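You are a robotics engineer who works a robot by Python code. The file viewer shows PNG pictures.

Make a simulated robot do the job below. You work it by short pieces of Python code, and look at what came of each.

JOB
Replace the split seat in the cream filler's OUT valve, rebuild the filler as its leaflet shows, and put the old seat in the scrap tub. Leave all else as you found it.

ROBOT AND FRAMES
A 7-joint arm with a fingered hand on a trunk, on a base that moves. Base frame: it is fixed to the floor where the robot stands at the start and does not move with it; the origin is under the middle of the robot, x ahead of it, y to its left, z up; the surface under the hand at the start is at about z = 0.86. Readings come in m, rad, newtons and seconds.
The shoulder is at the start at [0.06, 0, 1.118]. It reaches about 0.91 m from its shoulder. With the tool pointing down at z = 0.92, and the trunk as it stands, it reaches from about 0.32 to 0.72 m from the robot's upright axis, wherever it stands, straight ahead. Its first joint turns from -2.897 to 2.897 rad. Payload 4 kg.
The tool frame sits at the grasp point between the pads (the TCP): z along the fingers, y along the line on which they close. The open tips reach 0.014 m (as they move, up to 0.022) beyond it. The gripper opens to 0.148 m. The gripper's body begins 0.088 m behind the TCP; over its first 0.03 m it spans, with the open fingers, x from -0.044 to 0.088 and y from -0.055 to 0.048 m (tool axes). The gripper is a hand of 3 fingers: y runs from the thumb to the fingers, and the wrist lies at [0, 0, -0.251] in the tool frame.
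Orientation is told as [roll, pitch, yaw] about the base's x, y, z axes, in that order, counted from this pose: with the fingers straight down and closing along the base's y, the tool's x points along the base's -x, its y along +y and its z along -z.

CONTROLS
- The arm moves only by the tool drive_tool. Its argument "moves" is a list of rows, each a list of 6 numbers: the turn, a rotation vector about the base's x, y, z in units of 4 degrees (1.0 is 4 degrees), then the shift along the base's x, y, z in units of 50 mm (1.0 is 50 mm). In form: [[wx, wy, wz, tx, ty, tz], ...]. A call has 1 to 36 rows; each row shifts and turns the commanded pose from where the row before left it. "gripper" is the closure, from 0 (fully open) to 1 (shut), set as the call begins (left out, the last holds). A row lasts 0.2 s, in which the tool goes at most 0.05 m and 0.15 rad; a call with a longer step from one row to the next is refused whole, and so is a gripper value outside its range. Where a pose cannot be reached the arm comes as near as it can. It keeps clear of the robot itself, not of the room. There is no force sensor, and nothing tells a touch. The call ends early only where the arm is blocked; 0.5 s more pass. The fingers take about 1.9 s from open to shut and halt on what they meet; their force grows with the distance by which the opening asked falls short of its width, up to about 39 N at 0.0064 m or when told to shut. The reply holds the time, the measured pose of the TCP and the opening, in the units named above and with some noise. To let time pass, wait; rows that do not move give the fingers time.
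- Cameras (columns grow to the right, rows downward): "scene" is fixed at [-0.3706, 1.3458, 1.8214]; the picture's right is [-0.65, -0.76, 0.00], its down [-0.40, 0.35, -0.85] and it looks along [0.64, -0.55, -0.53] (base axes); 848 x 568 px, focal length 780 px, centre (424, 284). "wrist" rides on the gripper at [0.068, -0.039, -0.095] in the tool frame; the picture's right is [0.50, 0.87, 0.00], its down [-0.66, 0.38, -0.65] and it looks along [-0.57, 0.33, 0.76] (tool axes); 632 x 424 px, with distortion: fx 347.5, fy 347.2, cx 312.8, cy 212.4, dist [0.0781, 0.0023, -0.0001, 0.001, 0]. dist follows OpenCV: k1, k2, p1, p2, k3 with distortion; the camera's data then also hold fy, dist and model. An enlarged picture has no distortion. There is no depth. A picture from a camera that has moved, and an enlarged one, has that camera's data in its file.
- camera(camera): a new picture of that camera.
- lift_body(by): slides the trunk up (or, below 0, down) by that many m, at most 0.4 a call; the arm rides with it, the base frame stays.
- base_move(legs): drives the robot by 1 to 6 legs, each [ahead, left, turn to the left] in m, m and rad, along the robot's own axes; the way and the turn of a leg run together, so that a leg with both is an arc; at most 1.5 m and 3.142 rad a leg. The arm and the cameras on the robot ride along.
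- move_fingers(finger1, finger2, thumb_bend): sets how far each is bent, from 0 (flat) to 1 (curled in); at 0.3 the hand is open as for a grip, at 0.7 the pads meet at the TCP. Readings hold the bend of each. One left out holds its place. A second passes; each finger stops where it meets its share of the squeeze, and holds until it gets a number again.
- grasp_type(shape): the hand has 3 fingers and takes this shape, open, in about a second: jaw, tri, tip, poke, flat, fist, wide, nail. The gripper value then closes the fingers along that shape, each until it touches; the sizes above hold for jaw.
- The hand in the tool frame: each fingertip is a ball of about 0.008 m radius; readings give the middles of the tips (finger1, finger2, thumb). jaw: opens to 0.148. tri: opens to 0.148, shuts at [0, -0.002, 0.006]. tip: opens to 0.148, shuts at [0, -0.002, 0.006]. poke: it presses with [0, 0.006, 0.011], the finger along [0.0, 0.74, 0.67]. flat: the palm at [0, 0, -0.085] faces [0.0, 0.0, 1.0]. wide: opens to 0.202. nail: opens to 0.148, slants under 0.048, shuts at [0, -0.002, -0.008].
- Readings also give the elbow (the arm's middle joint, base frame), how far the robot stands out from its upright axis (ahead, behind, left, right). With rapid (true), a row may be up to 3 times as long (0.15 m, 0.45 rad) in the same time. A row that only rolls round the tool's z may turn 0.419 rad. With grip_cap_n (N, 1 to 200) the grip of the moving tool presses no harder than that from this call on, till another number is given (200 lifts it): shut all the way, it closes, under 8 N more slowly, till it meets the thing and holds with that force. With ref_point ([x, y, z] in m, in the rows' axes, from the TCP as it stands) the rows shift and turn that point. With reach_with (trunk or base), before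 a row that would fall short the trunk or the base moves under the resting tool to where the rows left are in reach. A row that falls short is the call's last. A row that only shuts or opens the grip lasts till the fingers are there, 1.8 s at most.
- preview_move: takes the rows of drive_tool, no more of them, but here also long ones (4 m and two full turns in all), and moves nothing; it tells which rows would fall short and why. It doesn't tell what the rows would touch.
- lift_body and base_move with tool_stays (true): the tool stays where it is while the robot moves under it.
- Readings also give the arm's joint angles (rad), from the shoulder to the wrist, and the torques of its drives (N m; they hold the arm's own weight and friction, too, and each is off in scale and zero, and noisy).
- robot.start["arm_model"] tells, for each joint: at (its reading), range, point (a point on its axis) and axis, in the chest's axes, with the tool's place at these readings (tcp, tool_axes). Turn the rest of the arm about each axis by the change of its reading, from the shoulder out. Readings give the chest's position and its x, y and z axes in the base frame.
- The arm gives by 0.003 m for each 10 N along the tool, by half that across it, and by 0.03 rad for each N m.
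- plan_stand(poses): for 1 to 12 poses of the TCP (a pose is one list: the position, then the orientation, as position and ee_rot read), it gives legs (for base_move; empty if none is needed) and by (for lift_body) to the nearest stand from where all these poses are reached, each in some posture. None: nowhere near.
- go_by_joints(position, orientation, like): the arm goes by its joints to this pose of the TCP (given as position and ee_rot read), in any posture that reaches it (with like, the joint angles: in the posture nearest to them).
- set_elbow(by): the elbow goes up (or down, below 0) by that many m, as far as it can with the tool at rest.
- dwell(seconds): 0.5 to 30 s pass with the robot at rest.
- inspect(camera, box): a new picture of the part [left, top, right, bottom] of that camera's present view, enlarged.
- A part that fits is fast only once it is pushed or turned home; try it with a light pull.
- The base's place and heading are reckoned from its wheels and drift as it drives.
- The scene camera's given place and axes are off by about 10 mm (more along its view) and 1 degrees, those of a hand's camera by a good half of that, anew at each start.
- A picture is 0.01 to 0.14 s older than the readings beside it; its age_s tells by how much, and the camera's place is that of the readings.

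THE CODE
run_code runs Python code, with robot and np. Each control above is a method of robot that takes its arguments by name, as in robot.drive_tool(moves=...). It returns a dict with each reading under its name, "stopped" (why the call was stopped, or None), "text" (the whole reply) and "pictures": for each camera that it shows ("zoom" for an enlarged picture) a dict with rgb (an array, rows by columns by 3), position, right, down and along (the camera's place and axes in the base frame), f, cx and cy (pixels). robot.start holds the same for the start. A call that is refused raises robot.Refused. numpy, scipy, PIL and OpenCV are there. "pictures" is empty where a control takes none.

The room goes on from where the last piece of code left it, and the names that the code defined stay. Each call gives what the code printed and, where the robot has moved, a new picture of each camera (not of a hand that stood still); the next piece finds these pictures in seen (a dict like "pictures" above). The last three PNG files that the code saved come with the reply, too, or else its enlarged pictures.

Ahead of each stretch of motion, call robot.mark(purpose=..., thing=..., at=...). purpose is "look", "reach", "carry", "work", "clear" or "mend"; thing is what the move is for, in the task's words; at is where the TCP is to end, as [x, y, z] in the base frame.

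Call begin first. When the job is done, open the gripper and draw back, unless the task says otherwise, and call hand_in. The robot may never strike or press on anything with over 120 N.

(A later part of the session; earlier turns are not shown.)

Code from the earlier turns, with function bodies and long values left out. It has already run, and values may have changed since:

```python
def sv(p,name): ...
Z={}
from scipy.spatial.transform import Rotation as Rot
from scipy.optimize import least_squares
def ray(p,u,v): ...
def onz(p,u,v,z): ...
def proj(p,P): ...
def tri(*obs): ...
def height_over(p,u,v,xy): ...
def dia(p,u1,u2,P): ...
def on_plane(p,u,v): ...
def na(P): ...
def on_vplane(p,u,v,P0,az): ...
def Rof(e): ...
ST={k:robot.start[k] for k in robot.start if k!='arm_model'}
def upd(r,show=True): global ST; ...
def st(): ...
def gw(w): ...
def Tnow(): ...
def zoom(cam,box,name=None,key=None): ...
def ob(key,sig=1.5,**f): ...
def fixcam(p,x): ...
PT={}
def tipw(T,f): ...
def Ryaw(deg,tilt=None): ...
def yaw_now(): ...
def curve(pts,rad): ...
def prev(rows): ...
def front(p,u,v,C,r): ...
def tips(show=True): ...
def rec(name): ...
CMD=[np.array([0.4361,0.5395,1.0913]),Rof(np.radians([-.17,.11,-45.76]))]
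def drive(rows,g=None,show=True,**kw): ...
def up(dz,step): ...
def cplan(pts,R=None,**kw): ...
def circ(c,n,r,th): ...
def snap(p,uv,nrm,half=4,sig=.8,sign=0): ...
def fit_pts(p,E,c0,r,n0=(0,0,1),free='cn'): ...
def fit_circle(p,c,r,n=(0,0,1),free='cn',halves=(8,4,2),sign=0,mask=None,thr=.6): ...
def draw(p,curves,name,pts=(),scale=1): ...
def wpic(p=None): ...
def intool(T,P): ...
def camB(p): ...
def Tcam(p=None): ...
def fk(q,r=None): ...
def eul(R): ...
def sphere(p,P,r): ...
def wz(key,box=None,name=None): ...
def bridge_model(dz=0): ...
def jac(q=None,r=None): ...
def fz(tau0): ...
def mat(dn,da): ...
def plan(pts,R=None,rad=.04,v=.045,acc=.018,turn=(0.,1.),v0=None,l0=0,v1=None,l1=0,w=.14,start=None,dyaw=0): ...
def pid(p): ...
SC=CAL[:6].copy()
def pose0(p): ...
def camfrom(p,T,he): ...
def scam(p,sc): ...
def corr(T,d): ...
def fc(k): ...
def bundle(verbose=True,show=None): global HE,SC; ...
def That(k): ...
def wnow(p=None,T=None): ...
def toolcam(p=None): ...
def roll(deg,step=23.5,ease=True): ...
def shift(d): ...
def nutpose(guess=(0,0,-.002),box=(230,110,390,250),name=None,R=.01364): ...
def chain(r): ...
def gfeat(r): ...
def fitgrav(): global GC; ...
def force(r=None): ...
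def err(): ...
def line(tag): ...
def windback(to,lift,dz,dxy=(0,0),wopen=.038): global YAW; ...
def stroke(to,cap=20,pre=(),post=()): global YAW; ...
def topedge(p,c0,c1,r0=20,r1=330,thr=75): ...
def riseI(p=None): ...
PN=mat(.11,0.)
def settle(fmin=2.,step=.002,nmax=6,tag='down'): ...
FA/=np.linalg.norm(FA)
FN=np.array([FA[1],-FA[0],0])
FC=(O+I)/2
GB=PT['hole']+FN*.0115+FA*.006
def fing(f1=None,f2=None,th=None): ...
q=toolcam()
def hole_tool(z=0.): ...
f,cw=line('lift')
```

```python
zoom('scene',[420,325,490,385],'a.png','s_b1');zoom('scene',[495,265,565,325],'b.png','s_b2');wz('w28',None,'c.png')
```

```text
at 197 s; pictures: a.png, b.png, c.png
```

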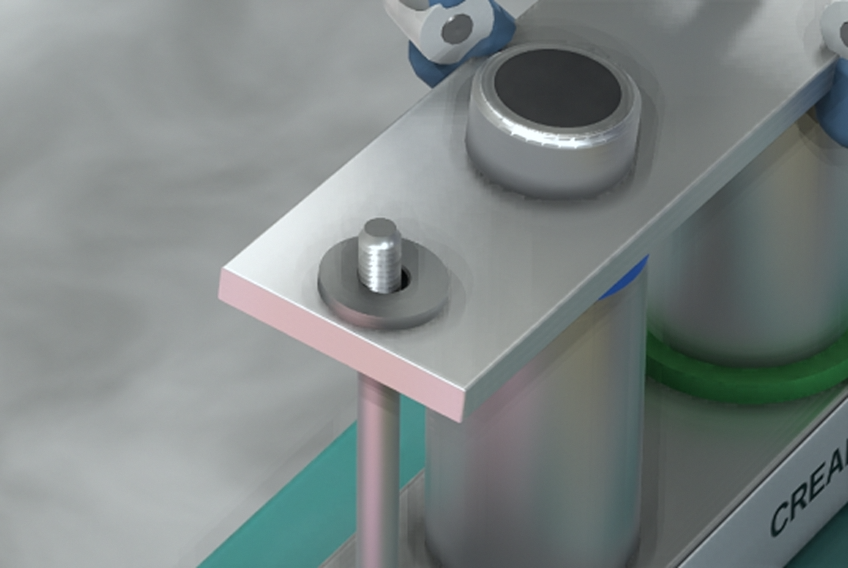

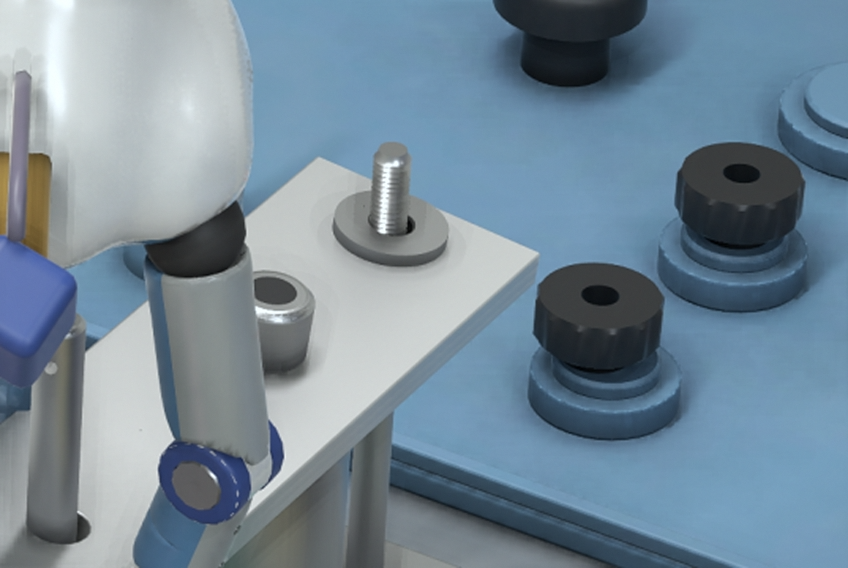

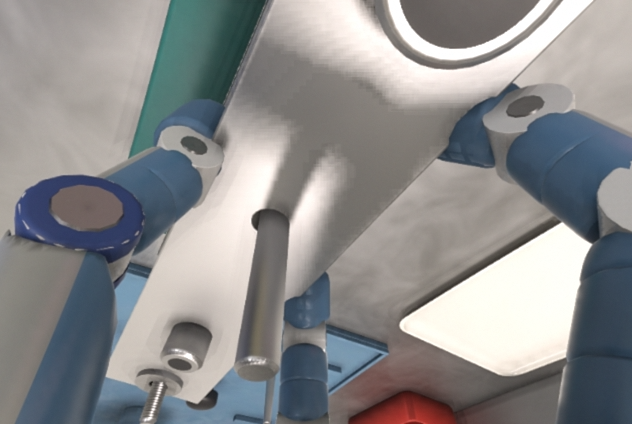

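```python
BM={k:PT[k].copy() for k in ('bIF','bIN','bON','bOF','hole','spigN')};B0=PT['hole'].copy()
def bridge_pose(obs,verbose=True):
    "obs: (feature, calibrated picture, u, v); gives shift and turn from its seated pose"
    def res(x):
        R=Rot.from_rotvec(x[3:]).as_matrix()
        return np.concatenate([(proj(p,B0+x[:3]+R@(BM[n]-B0))[0]-[u,v])/p['f']*np.linalg.norm(B0+x[:3]-p['position'])/3e-4 for n,p,u,v in obs]+[x*1e-2])
    s=least_squares(res,np.r_[Tnow()[0]-GB,0,0,0],x_scale=.01);x=s.x;F=np.stack([FN,FA,[0,0,1]])
    if verbose: print('shift n,a,z mm',(F@x[:3]*1000).round(1),'turn about n,a,z deg',np.degrees(F@x[3:]).round(2),'res',s.fun[:-6].round(1))
    return x
p1,p2=fc('s_b1'),fc('s_b2');pw=wnow(Z['w28_z'])
x=bridge_pose([('bIF',p1,222,268),('bIN',p1,465,392),('bON',p2,539,255),('bOF',p2,320,157),('spigN',p2,275,290)])
x=bridge_pose([('bIF',p1,222,268),('bIN',p1,465,392),('bON',p2,539,255),('bOF',p2,320,157),('spigN',p2,275,290),('bOF',pw,356,377),('spigN',pw,312,299),('hole',wnow(Z['w28']),270,221)])
```

```text
shift n,a,z mm [-3.   2.1  9.2] turn about n,a,z deg [ 1.56 -5.84 -0.03] res [ 0.5 -0.1 -0.4  0.1  0.7  0.1 -0.5 -0.  -0.2 -0.1]
shift n,a,z mm [-0.6 -1.6  6.1] turn about n,a,z deg [ 1.39 -5.89 -0.07] res [ 0.7  0.2 -0.9  0.2 -0.7 -0.1 -1.4 -0.2 -1.3  0.1 -3.2 -0.9 -0.4 -1.  -1.2  1.7]
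at 197 s; pictures: none, as the robot has not moved
```

```python
def pivot(rv,C,d=(0,0,0),n=3):
    "rows that turn the commanded pose by rv about the point C (relative to the TCP) and shift it by d"
    rows=[];r=-np.array(C,float);Q=Rot.from_rotvec(np.array(rv)/n)
    for i in range(n):
        r2=Q.apply(r);rows.append(np.r_[np.array(rv)/n/np.radians(4),(r2-r+np.array(d)/n)/.05]);r=r2
    return rows
Cb=B0+[0,0,.003]-FN*.001-Tnow()[0]
drive(pivot(-x[3:]*[1,1,0],Cb,FN*.0012+FA*.0008+[0,0,.002],n=4));print(ST['bend'],ST['fingertips'])
zoom('scene',[420,325,490,385],'a.png','s_b1');zoom('scene',[495,265,565,325],'b.png','s_b2');wz('w29',None);wz('w29_z',[90,180,330,424],'c.png')
```

```text
t 197.8 p [0.4584 0.4689 0.992 ] rot [ -5.96  -1.6  -76.66] w 0.0548 stop None
   q [-1.045, 0.565, -0.621, 1.684, 0.372, 1.121, 0.225] tau [-0.23, -16.32, -2.5, -5.45, 0.08, 0.37, 0.01]
   -cmd mm: read [ 0.2  0.5 -4.3] cam [-0.3 -1.7 -2.7] deg [-0.13  0.04  0.12] F [ 1.1  0.2 -4.1] t7 0.02
[0.49, 0.51, 0.67] [[0.0429, 0.0206, 0.0031], [-0.0378, 0.0222, 0.0043], [0.0003, -0.0333, 0.0156]]
at 198 s; pictures: scene, wrist, a.png, b.png, c.png
```

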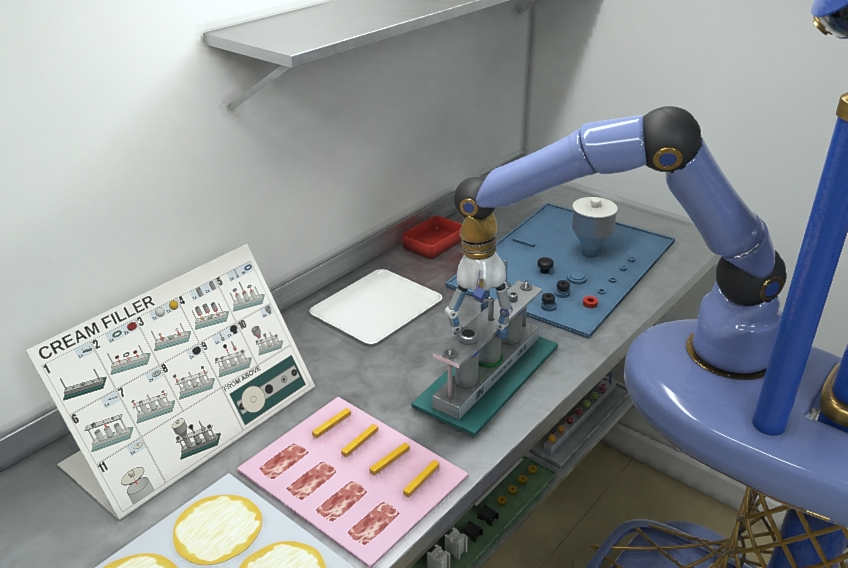

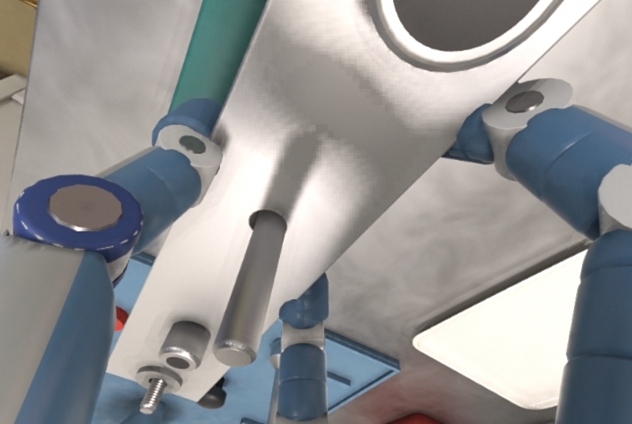

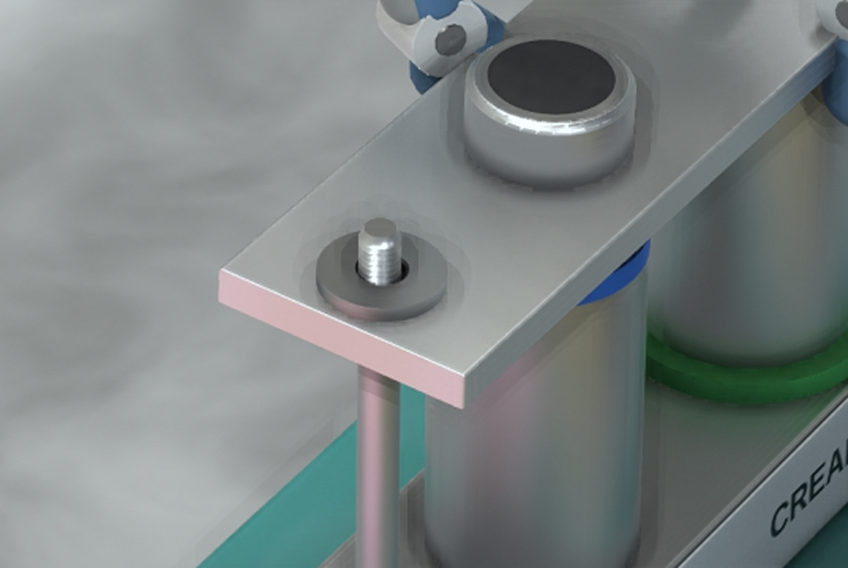

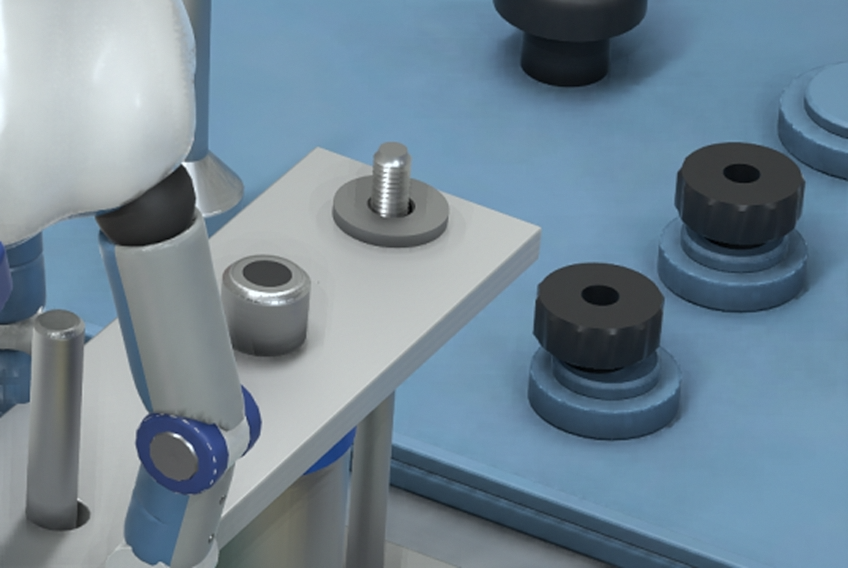

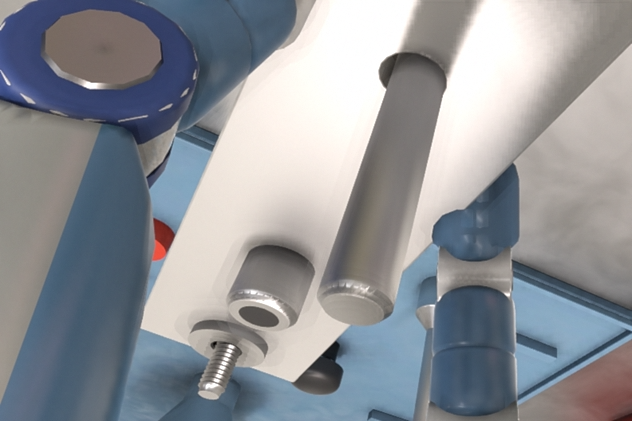

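```python
p1,p2=fc('s_b1'),fc('s_b2')
x=bridge_pose([('bIF',p1,220,269),('bIN',p1,464,375),('bON',p2,541,227),('bOF',p2,318,148),('spigN',p2,267,273)])
rec('bridge_l1')
drive(shift(FN*.0007+[0,0,.003])+up(.018,.004));print(ST['bend'],ST['fingertips'])
zoom('scene',[420,260,560,390],'a.png','s_b3');wz('w30',None);wz('w30_z',[90,180,330,424],'c.png')
```

```text
shift n,a,z mm [-1.6  0.5 10.8] turn about n,a,z deg [ 0.97 -1.03  0.01] res [ 0.3  0.5 -0.4 -0.4 -0.1  0.6 -0.4 -0.1  0.6 -0.6]
t 199.3 p [0.4586 0.4692 1.0161] rot [ -5.73  -1.6  -76.72] w 0.0545 stop None
   q [-1.07, 0.545, -0.658, 1.649, 0.367, 1.178, 0.232] tau [-0.1, -15.27, -2.57, -6.16, -0.02, 0.41, 0.04]
   -cmd mm: read [-0.3  0.6 -1.2] cam [-0.4 -1.5  0.4] deg [-0.15 -0.13  0.13] F [ 1.   0.5 -4. ] t7 0.05
[0.49, 0.51, 0.67] [[0.0432, 0.0198, 0.0027], [-0.0394, 0.0212, 0.0039], [0.0003, -0.0333, 0.0156]]
at 199 s; pictures: scene, wrist, a.png, c.png
```

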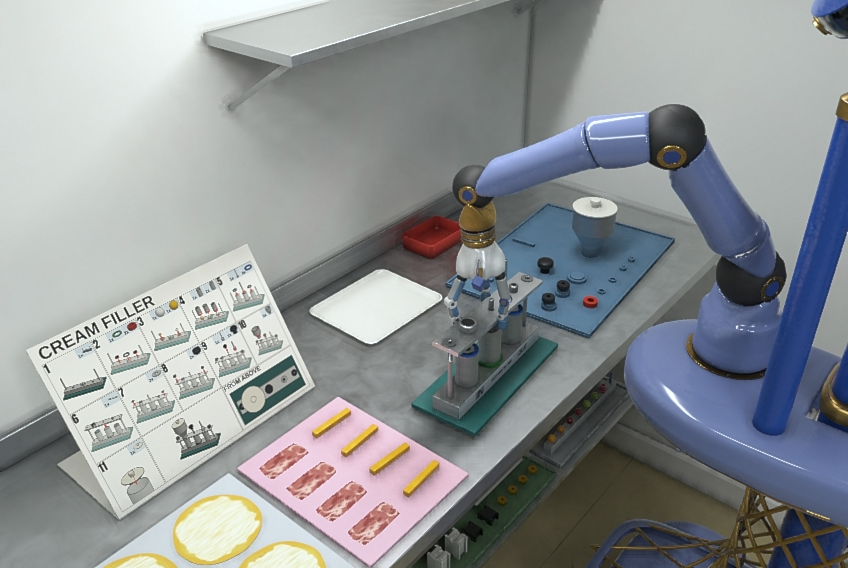

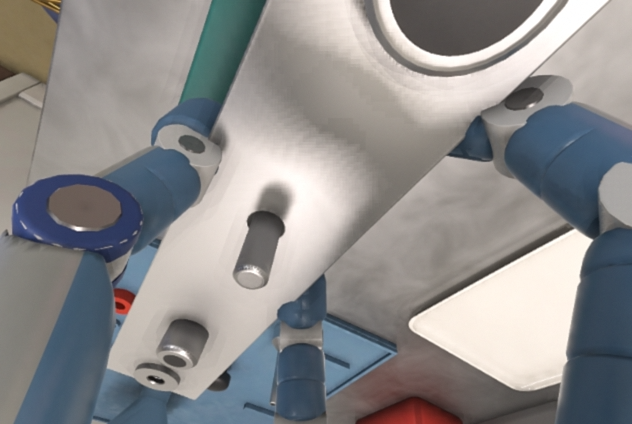

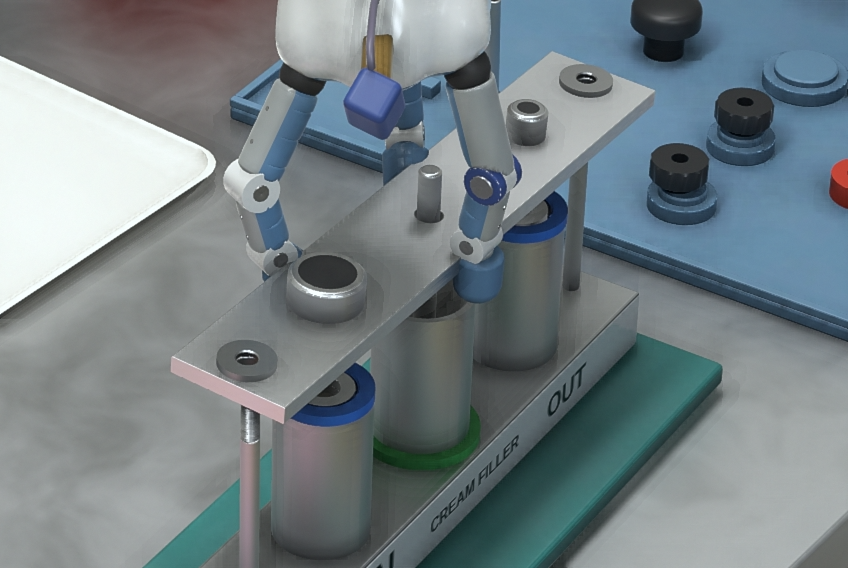

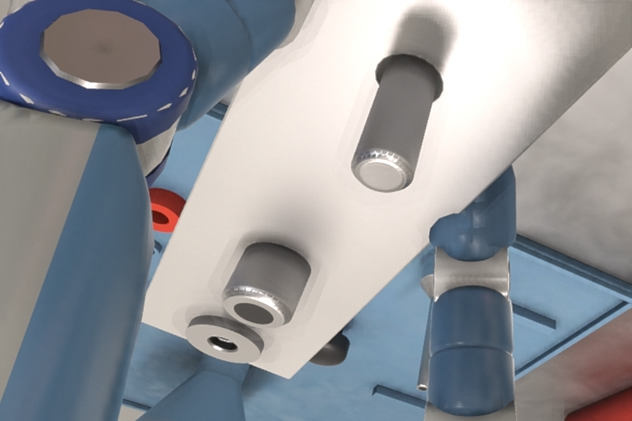

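```python
rec('bridge_l2')
BC=(PT['bar1n']+PT['bar1f']+PT['bar2n']+PT['bar2f'])/4;print(BC,PT['bar1n'],PT['bar1f'],PT['bar2n'],PT['bar2f'])
tb=BC-FN*.010+[.005,.011,0];tb[2]=.912
c0=CMD[0].copy()
rows=cplan([[c0[0],c0[1],1.085],[c0[0]+.09,c0[1]-.07,1.085],[tb[0],tb[1],1.01],tb],rad=[.008,.08,.05],v=.03,acc=.008,v0=.006,l0=.035)
prev(rows)
```

```text
[0.7356 0.1181 0.8775] [0.6836 0.2086 0.8782] [0.7407 0.2231 0.8785] [0.7305 0.0134 0.8765] [0.7877 0.0272 0.8769]
28 every row is in reach
fingertips at the last pose, as now bent (base frame): [[0.74, 0.173, 0.906], [0.759, 0.094, 0.907], [0.697, 0.119, 0.9]]
at 199 s; pictures: scene, wrist
```

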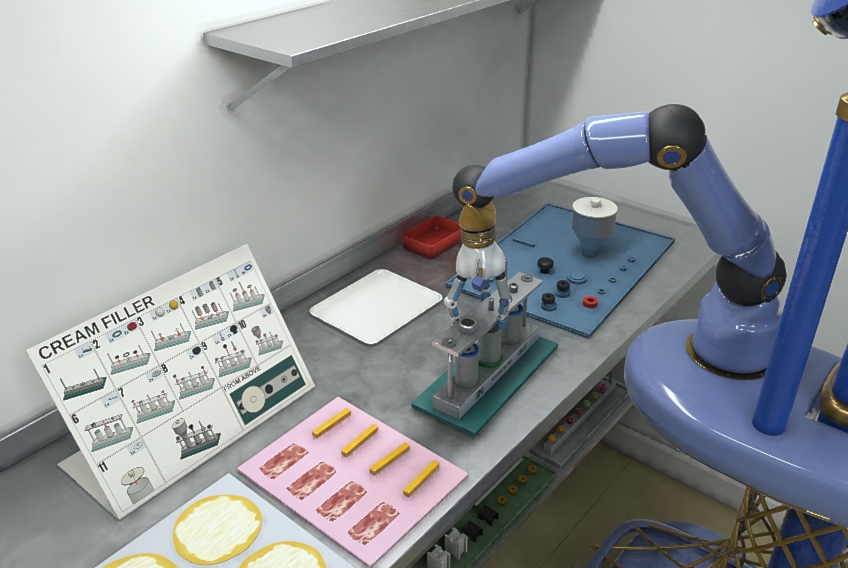

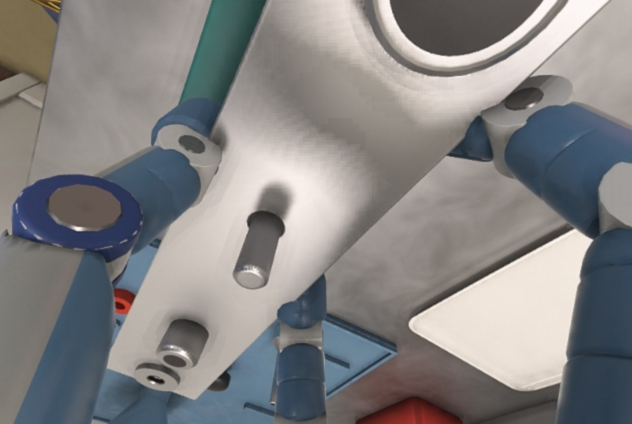

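```python
drive(cplan([[c0[0],c0[1],1.065]],v=.012,v0=.006,l0=.03,acc=.006));print(ST['bend'],ST['fingertips'])
rec('bridge_l3');zoom('scene',[420,240,560,390],'a.png','s_b4');wz('w31',None)
```

```text
t 201.3 p [0.459  0.47   1.0652] rot [ -5.73  -1.6  -76.78] w 0.0544 stop None
   q [-1.077, 0.487, -0.67, 1.571, 0.319, 1.3, 0.272] tau [0.15, -14.52, -2.43, -6.63, 0.07, 0.33, -0.03]
   -cmd mm: read [0.1 1.4 0.2] cam [-1.1 -0.6 -0.2] deg [-0.1  -0.09  0.21] F [ 0.7  0.2 -3.6] t7 -0.02
[0.49, 0.51, 0.67] [[0.0432, 0.0198, 0.0027], [-0.0394, 0.0212, 0.0039], [0.0003, -0.0333, 0.0156]]
at 201 s; pictures: scene, wrist, a.png
```

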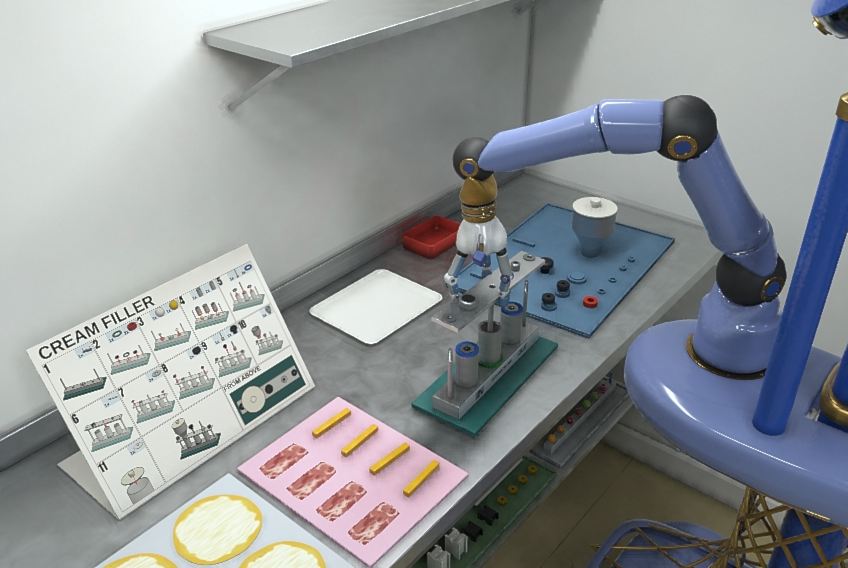

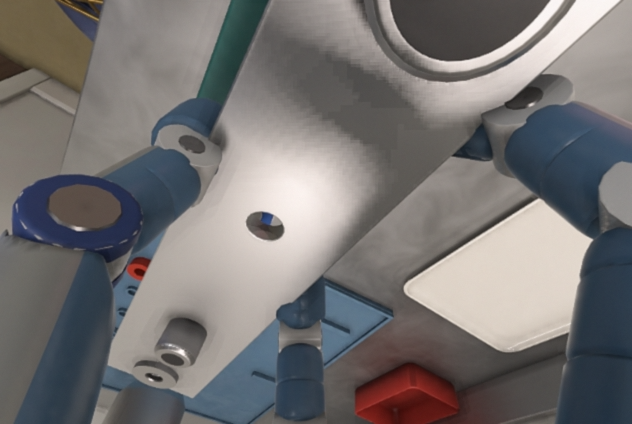

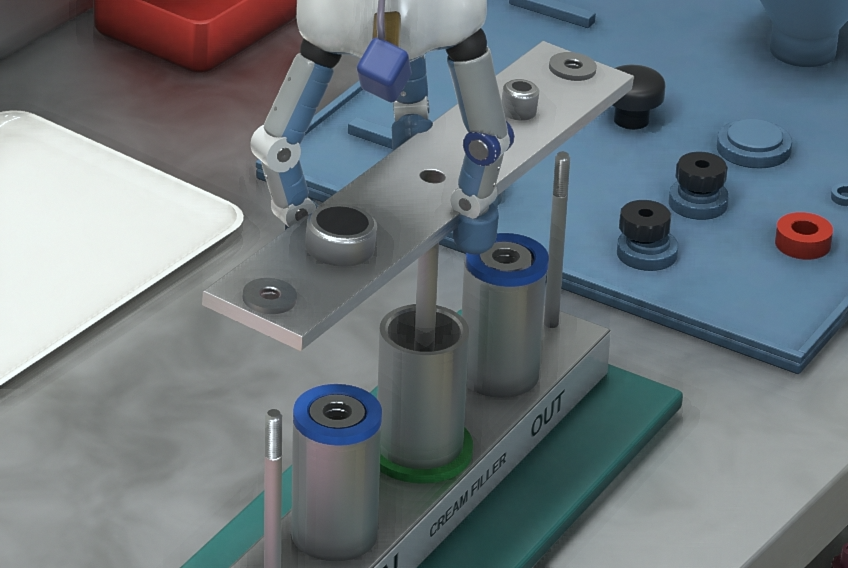

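```python
p1=fc('s_b4');pw=wnow(Z['w31'])
o=[('bIF',p1,203,292),('bIN',p1,302,338),('bON',p1,633,76),('bOF',p1,544,41),('spigN',p1,522,85),('hole',p1,432,176)]
x=bridge_pose(o);x=bridge_pose(o+[('hole',pw,265.5,225.5),('bOF',pw,192,398),('spigN',pw,173,359)])
rel=B0+x[:3]-Tnow()[0];print('hole rel TCP',rel)
Rc=Rot.from_rotvec(-x[3:]*[1,1,0]).as_matrix()
tb=BC-FN*.010-Rc@rel;tb[2]=.879+.008+.025-(Rc@rel)[2];print(tb)
c0=CMD[0].copy()
robot.mark(purpose='carry',thing='bridge plate',at=[tb[0],tb[1],0.88])
rows=cplan([[c0[0]+.01,c0[1],1.085],[c0[0]+.10,c0[1]-.07,1.085],[tb[0],tb[1],1.01],tb],Rc@CMD[1],rad=[.015,.08,.05],v=.03,acc=.008,turn=(.1,.6))
prev(rows)
```

```text
shift n,a,z mm [-1.2  1.3 82.1] turn about n,a,z deg [ 2.03 -3.46 -1.04] res [ 0.3 -0.1 -0.6 -0.7  1.  -0.3 -1.3 -1.   0.1  0.8  0.5  1.3]
shift n,a,z mm [-0.  -0.5 80.7] turn about n,a,z deg [ 1.94 -3.52 -1.09] res [ 0.5  0.1 -0.9 -0.5  0.6 -0.2 -1.4 -1.1 -0.1  1.   0.3  1.5 -0.5  0.8 -0.  -0.7 -0.7  0.2]
hole rel TCP [-0.0042 -0.0125  0.0061]
[0.7297 0.128  0.9051]
22 every row is in reach
fingertips at the last pose, as now bent (base frame): [[0.738, 0.174, 0.896], [0.758, 0.095, 0.9], [0.695, 0.12, 0.896]]
at 201 s; pictures: scene, wrist
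```

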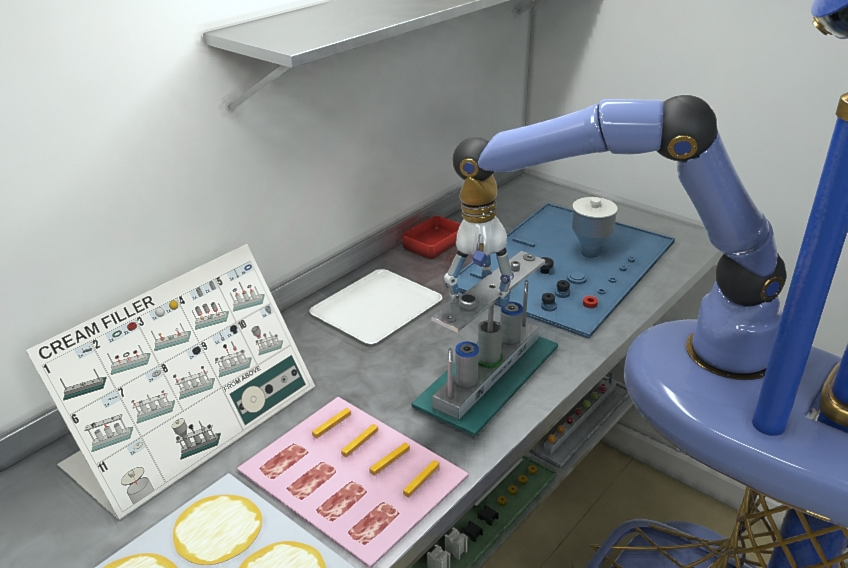

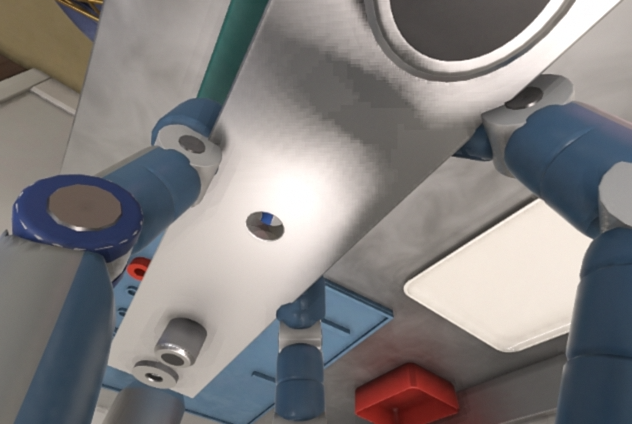

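```python
drive(rows);print(ST['bend'],ST['fingertips'])
zoom('scene',[450,200,570,310],'a.png','s_b5');wz('w32',None)
```

```text
t 206.6 p [0.729  0.1294 0.9047] rot [ -9.22  -3.21 -76.6 ] w 0.053 stop None
   q [-0.059, 1.18, -0.604, 0.815, 0.459, 1.395, -0.431] tau [-0.08, -23.73, -3.32, -5.54, -0.27, 0.26, -0.05]
   -cmd mm: read [-0.7  1.4 -0.4] cam [ 0.2 -1.5 -0.1] deg [ 0.19 -0.22  0.18] F [ 0.6  0.3 -4.4] t7 -0.04
[0.5, 0.51, 0.67] [[0.0428, 0.0181, 0.0019], [-0.0391, 0.0189, 0.0032], [0.0003, -0.0333, 0.0156]]
at 207 s; pictures: scene, wrist, a.png
```

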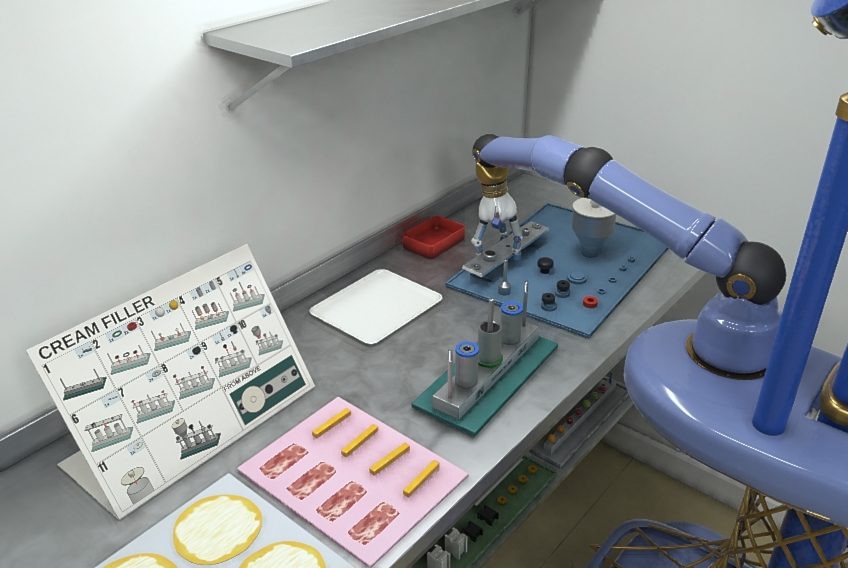

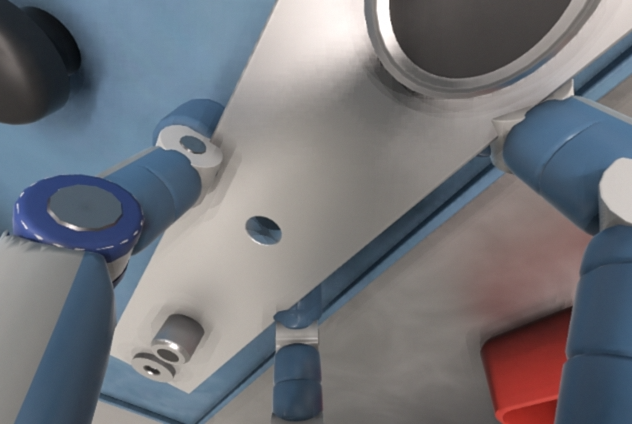

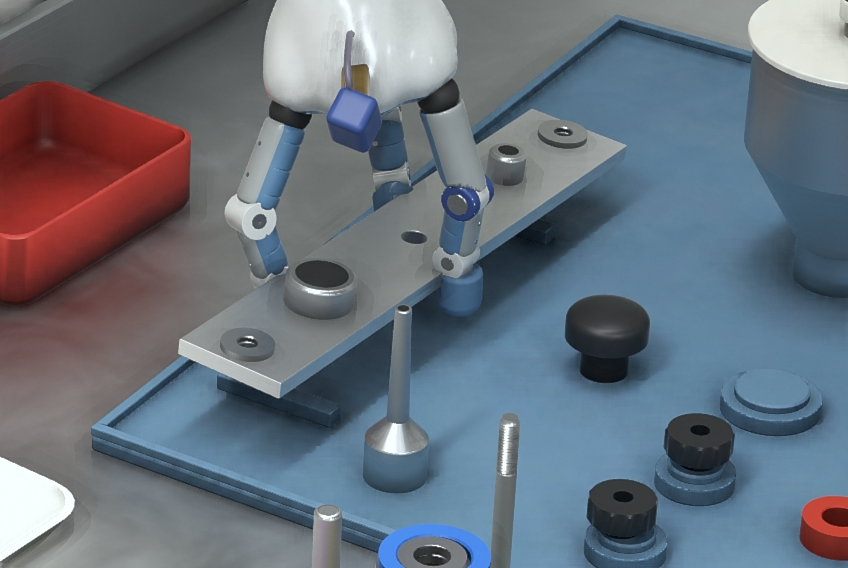

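```python
p1=fc('s_b5');pw=wnow(Z['w32'])
o=[('bIF',p1,179,340),('bIN',p1,279,383),('bON',p1,626,146),('bOF',p1,531,109),('spigN',p1,508,150),('hole',p1,414,237)]
x=bridge_pose(o);x=bridge_pose(o+[('hole',pw,264,230),('bOF',pw,188,393),('spigN',pw,168,355)])
T=Tnow();Cw=B0+x[:3];print('centre',Cw,'rel bars',(Cw-BC)@FN,(Cw-BC)@FA,[tipw(T,f) for f in ST['fingertips']])
```

```text
shift n,a,z mm [ 184.4 -389.1  -74. ] turn about n,a,z deg [ 2.33 -3.59 -2.26] res [-0.1 -0.7  0.7  0.2 -0.1 -0.6  0.7  0.3  0.1 -0.4 -1.2  1.3]
shift n,a,z mm [ 187.7 -394.9  -77.8] turn about n,a,z deg [ 2.16 -3.72 -2.38] res [ 0.1 -0.5 -0.1  0.7 -0.9 -0.7  0.6  0.  -0.5 -0.2 -1.8  1.5 -2.2  1.5 -0.  -1.2 -0.6 -0.3]
centre [0.7262 0.1153 0.9129] rel bars -0.00977252039860708 -0.0006307160384010074 [array([0.7362, 0.1748, 0.8975]), array([0.7558, 0.0953, 0.9007]), array([0.6947, 0.1209, 0.8946])]
at 207 s; pictures: none, as the robot has not moved
```

```python
rv=-x[3:]*[1,1,.5];rel=Cw-Tnow()[0]
drive(pivot(rv,rel,[0,0,-.015],n=4),show=False);f,cw=line('down');print([tipw(Tnow(),f)[2].round(4) for f in ST['fingertips']])
for i in range(3):
    if f[2]>-2.5: break
    drive(shift([0,0,-.002]),show=False);f,cw=line('down')
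zoom('scene',[450,200,570,310],'a.png');wz('w33',None,'b.png')
```

```text
down t 207.9 yaw -77 cmd [0.7289 0.1277 0.8892] rd [-0.5  1.   0.7] w 0.0529 ctr [1.8 8.8 6.9] cw [6.5 2.6] F [ 1.   0.5 -4.9] t7 -0.02 q -0.614 -0.389 
[np.float64(0.8797), np.float64(0.8862), np.float64(0.8825)]
down t 208.4 yaw -77 cmd [0.7289 0.1277 0.8872] rd [-0.9  1.1  1.6] w 0.0528 ctr [1.8 8.8 6.9] cw [6.5 2.6] F [ 1.2  0.7 -2.6] t7 0.07 q -0.613 -0.389 
down t 208.9 yaw -77 cmd [0.7289 0.1277 0.8852] rd [-0.8  0.5  2.5] w 0.0526 ctr [1.8 8.8 6.9] cw [6.5 2.7] F [ 1.8  1.6 -0.3] t7 0.09 q -0.611 -0.391
at 209 s; pictures: scene, wrist, a.png, b.png
```

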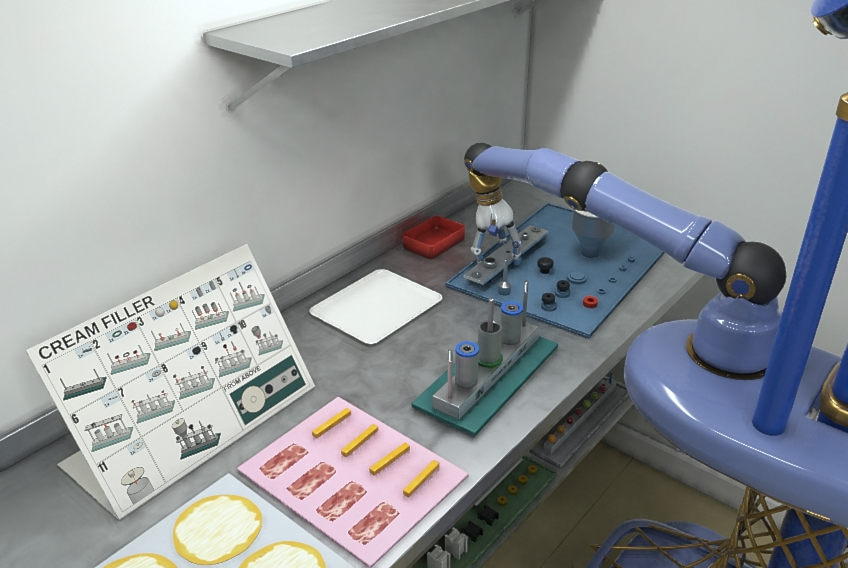

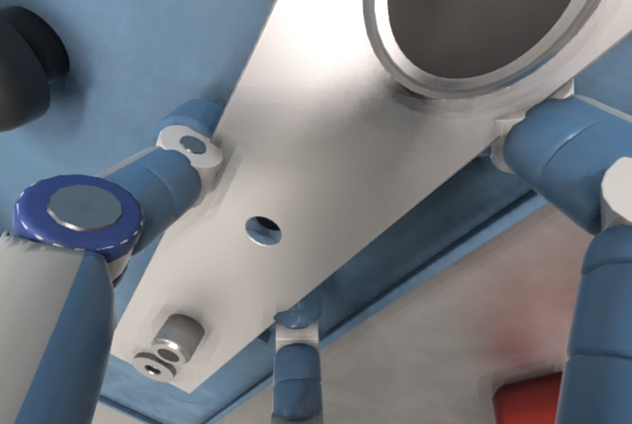

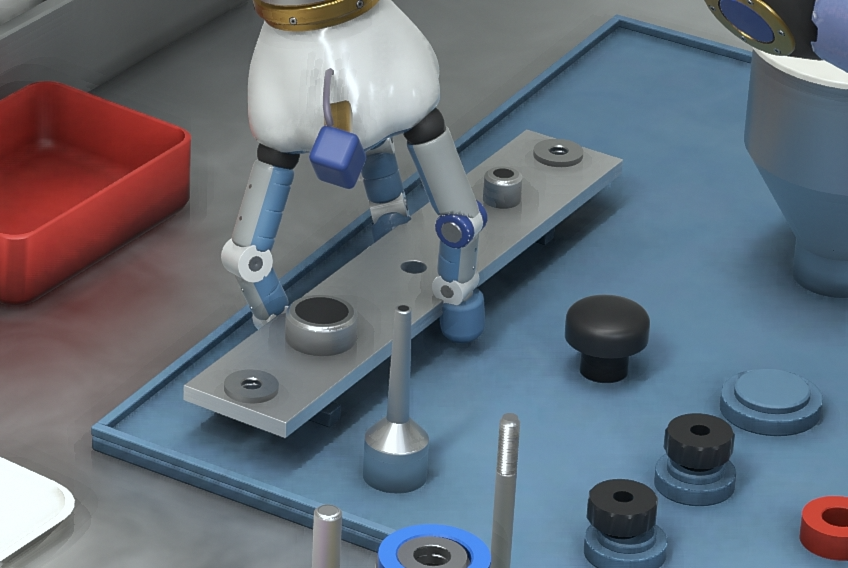

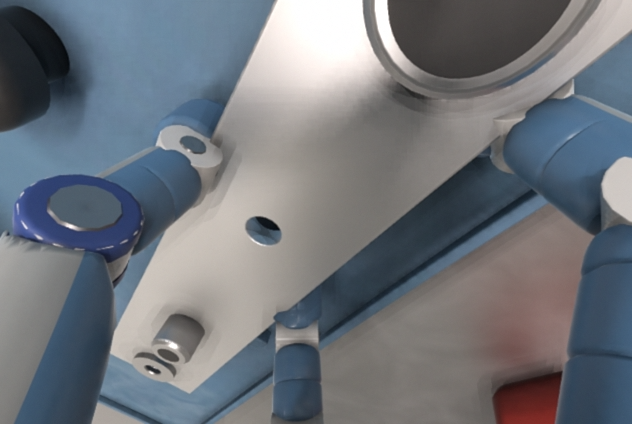

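```python
robot.mark(purpose='clear',thing='bridge plate',at=[0.729,0.128,0.887])
fing(.495,.495,.57)
zoom('scene',[450,200,570,310],'a.png');wz('w34',None,'b.png')
```

```text
fing t 210.2 yaw -77 cmd [0.7289 0.1277 0.8852] rd [-0.7  0.   3.9] w 0.0696 ctr [0.6 1.2 5.4] cw [-0.1  0. ] F [-0.3  0.2  3.4] t7 0.08 q -0.609 -0.396 
    [0.48, 0.48, 0.56] [[0.0442, 0.0225, 0.0009], [-0.0427, 0.0233, 0.005], [-0.0001, -0.0474, 0.0104]]
at 210 s; pictures: scene, wrist, a.png, b.png
```

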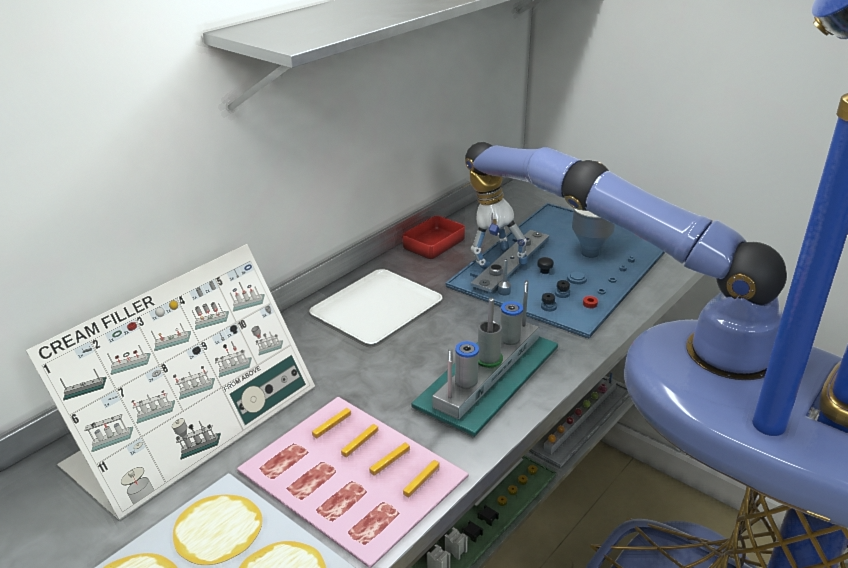

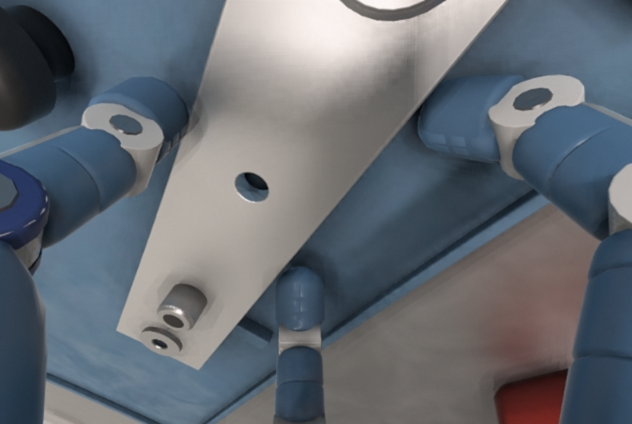

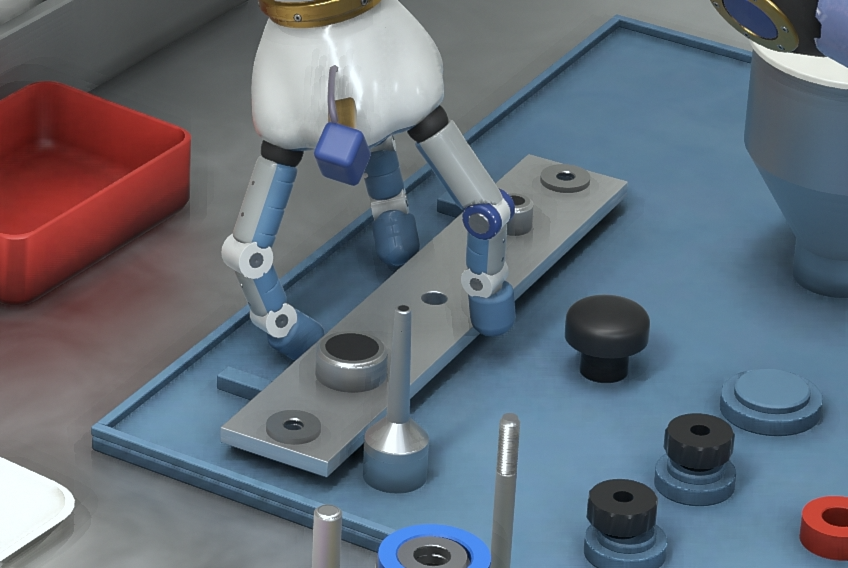

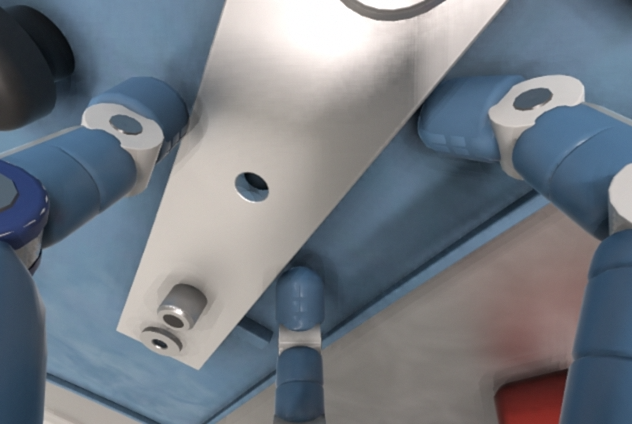

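```python
zoom('scene',[465,245,535,305],'a.png','s_b6');zoom('scene',[500,215,570,275],'b.png','s_b7')
p0=scam(zoom('scene',[450,200,570,310]),SC);pw=wnow(Z['w34'])
o=[('bIF',p0,221,429),('bIN',p0,327,461),('bON',p0,627,182),('bOF',p0,529,154),('hole',p0,434,298),('hole',pw,252,187),('bOF',pw,199,369),('bON',pw,117,330),('spigN',pw,173,321)]
x=bridge_pose(o);Cw=B0+x[:3];Rb=Rot.from_rotvec(x[3:]).as_matrix();ab=Rb@FA;nb=Rb@FN
print('centre',Cw)
for k in ('bar1n','bar1f','bar2n','bar2f'): print(k,((PT[k]-Cw)@nb).round(4),((PT[k]-Cw)@ab).round(4))
print('nozzle',((np.r_[PN,0]-Cw)@nb),[((tipw(Tnow(),f)-Cw)@np.stack([nb,ab,[0,0,1]],1)).round(4) for f in ST['fingertips']])
```

```text
shift n,a,z mm [ 175.6 -395.4 -106.6] turn about n,a,z deg [-0.08  0.46  2.1 ] res [-0.2 -0.5 -0.8  1.5 -1.2 -0.1 -1.6  2.  -0.8  1.9 -3.7  3.2 -1.6 -0.5 -0.5 -0.  -0.5  0.9]
centre [0.7145 0.1121 0.884 ]
bar1n -0.0048 0.1013
bar1f 0.0542 0.1005
bar2n -0.0102 -0.0994
bar2f 0.0487 -0.1009
nozzle -0.0383652049325297 [array([ 0.0393,  0.0549, -0.0049]), array([ 0.0385, -0.032 , -0.0013]), array([-0.0313,  0.0119,  0.0058])]
at 210 s; pictures: a.png, b.png
```

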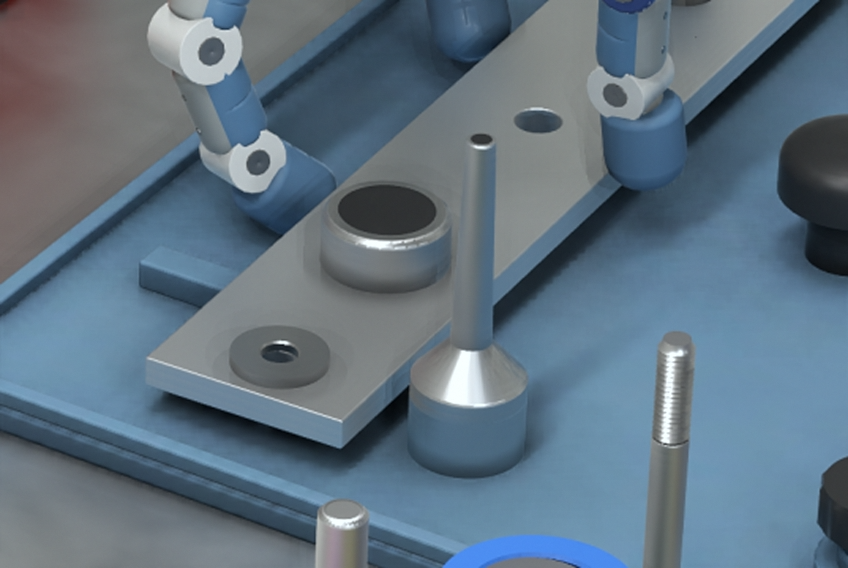

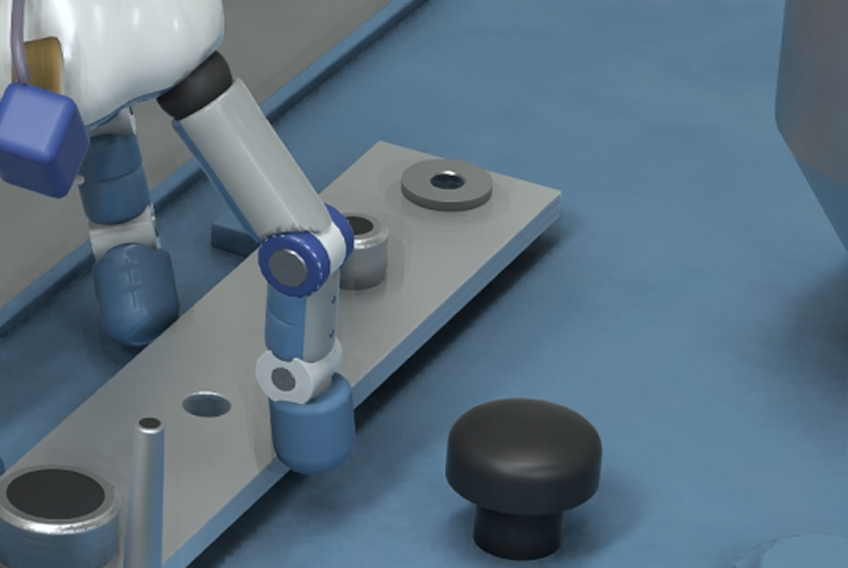

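```python
rec('bridge_park')
drive(shift([0,0,.002])+list(cplan([CMD[0]+[0,0,.04]],v=.02)),g=gw(.10),show=False);line('up')
zoom('scene',[465,245,535,305],'a.png','s_b8');zoom('scene',[500,215,570,275],None,'s_b9');wz('w35',None)
zoom('scene',[480,280,550,350],'b.png','s_tubeO')
TO=FC-FA*.0805;print(TO)
robot.mark(purpose='reach',thing='OUT valve tube',at=[TO[0],TO[1],0.961])
c0=CMD[0].copy()
rows=cplan([[c0[0]-.015,c0[1],1.04],[TO[0]+.02,TO[1]-.02,1.095],[TO[0],TO[1],1.07],[TO[0],TO[1],1.012]],Ryaw(-28),rad=[.06,.03,.02],turn=(.05,.8));YAW=-28.
prev(rows)
```

```text
up t 212.2 yaw -77 cmd [0.7289 0.1277 0.9272] rd [-1.   1.1  1.3] w 0.1016 ctr [0.2 0.3 5.7] cw [-0.9 -0.6] F [0.9 0.4 0.3] t7 -0.02 q -0.613 -0.386 
[0.4726 0.3796 1.0153]
14 every row is in reach
fingertips at the last pose, as now bent (base frame): [[0.441, 0.429, 1.006], [0.531, 0.382, 1.006], [0.445, 0.329, 1.006]]
at 212 s; pictures: scene, wrist, a.png, b.png
```

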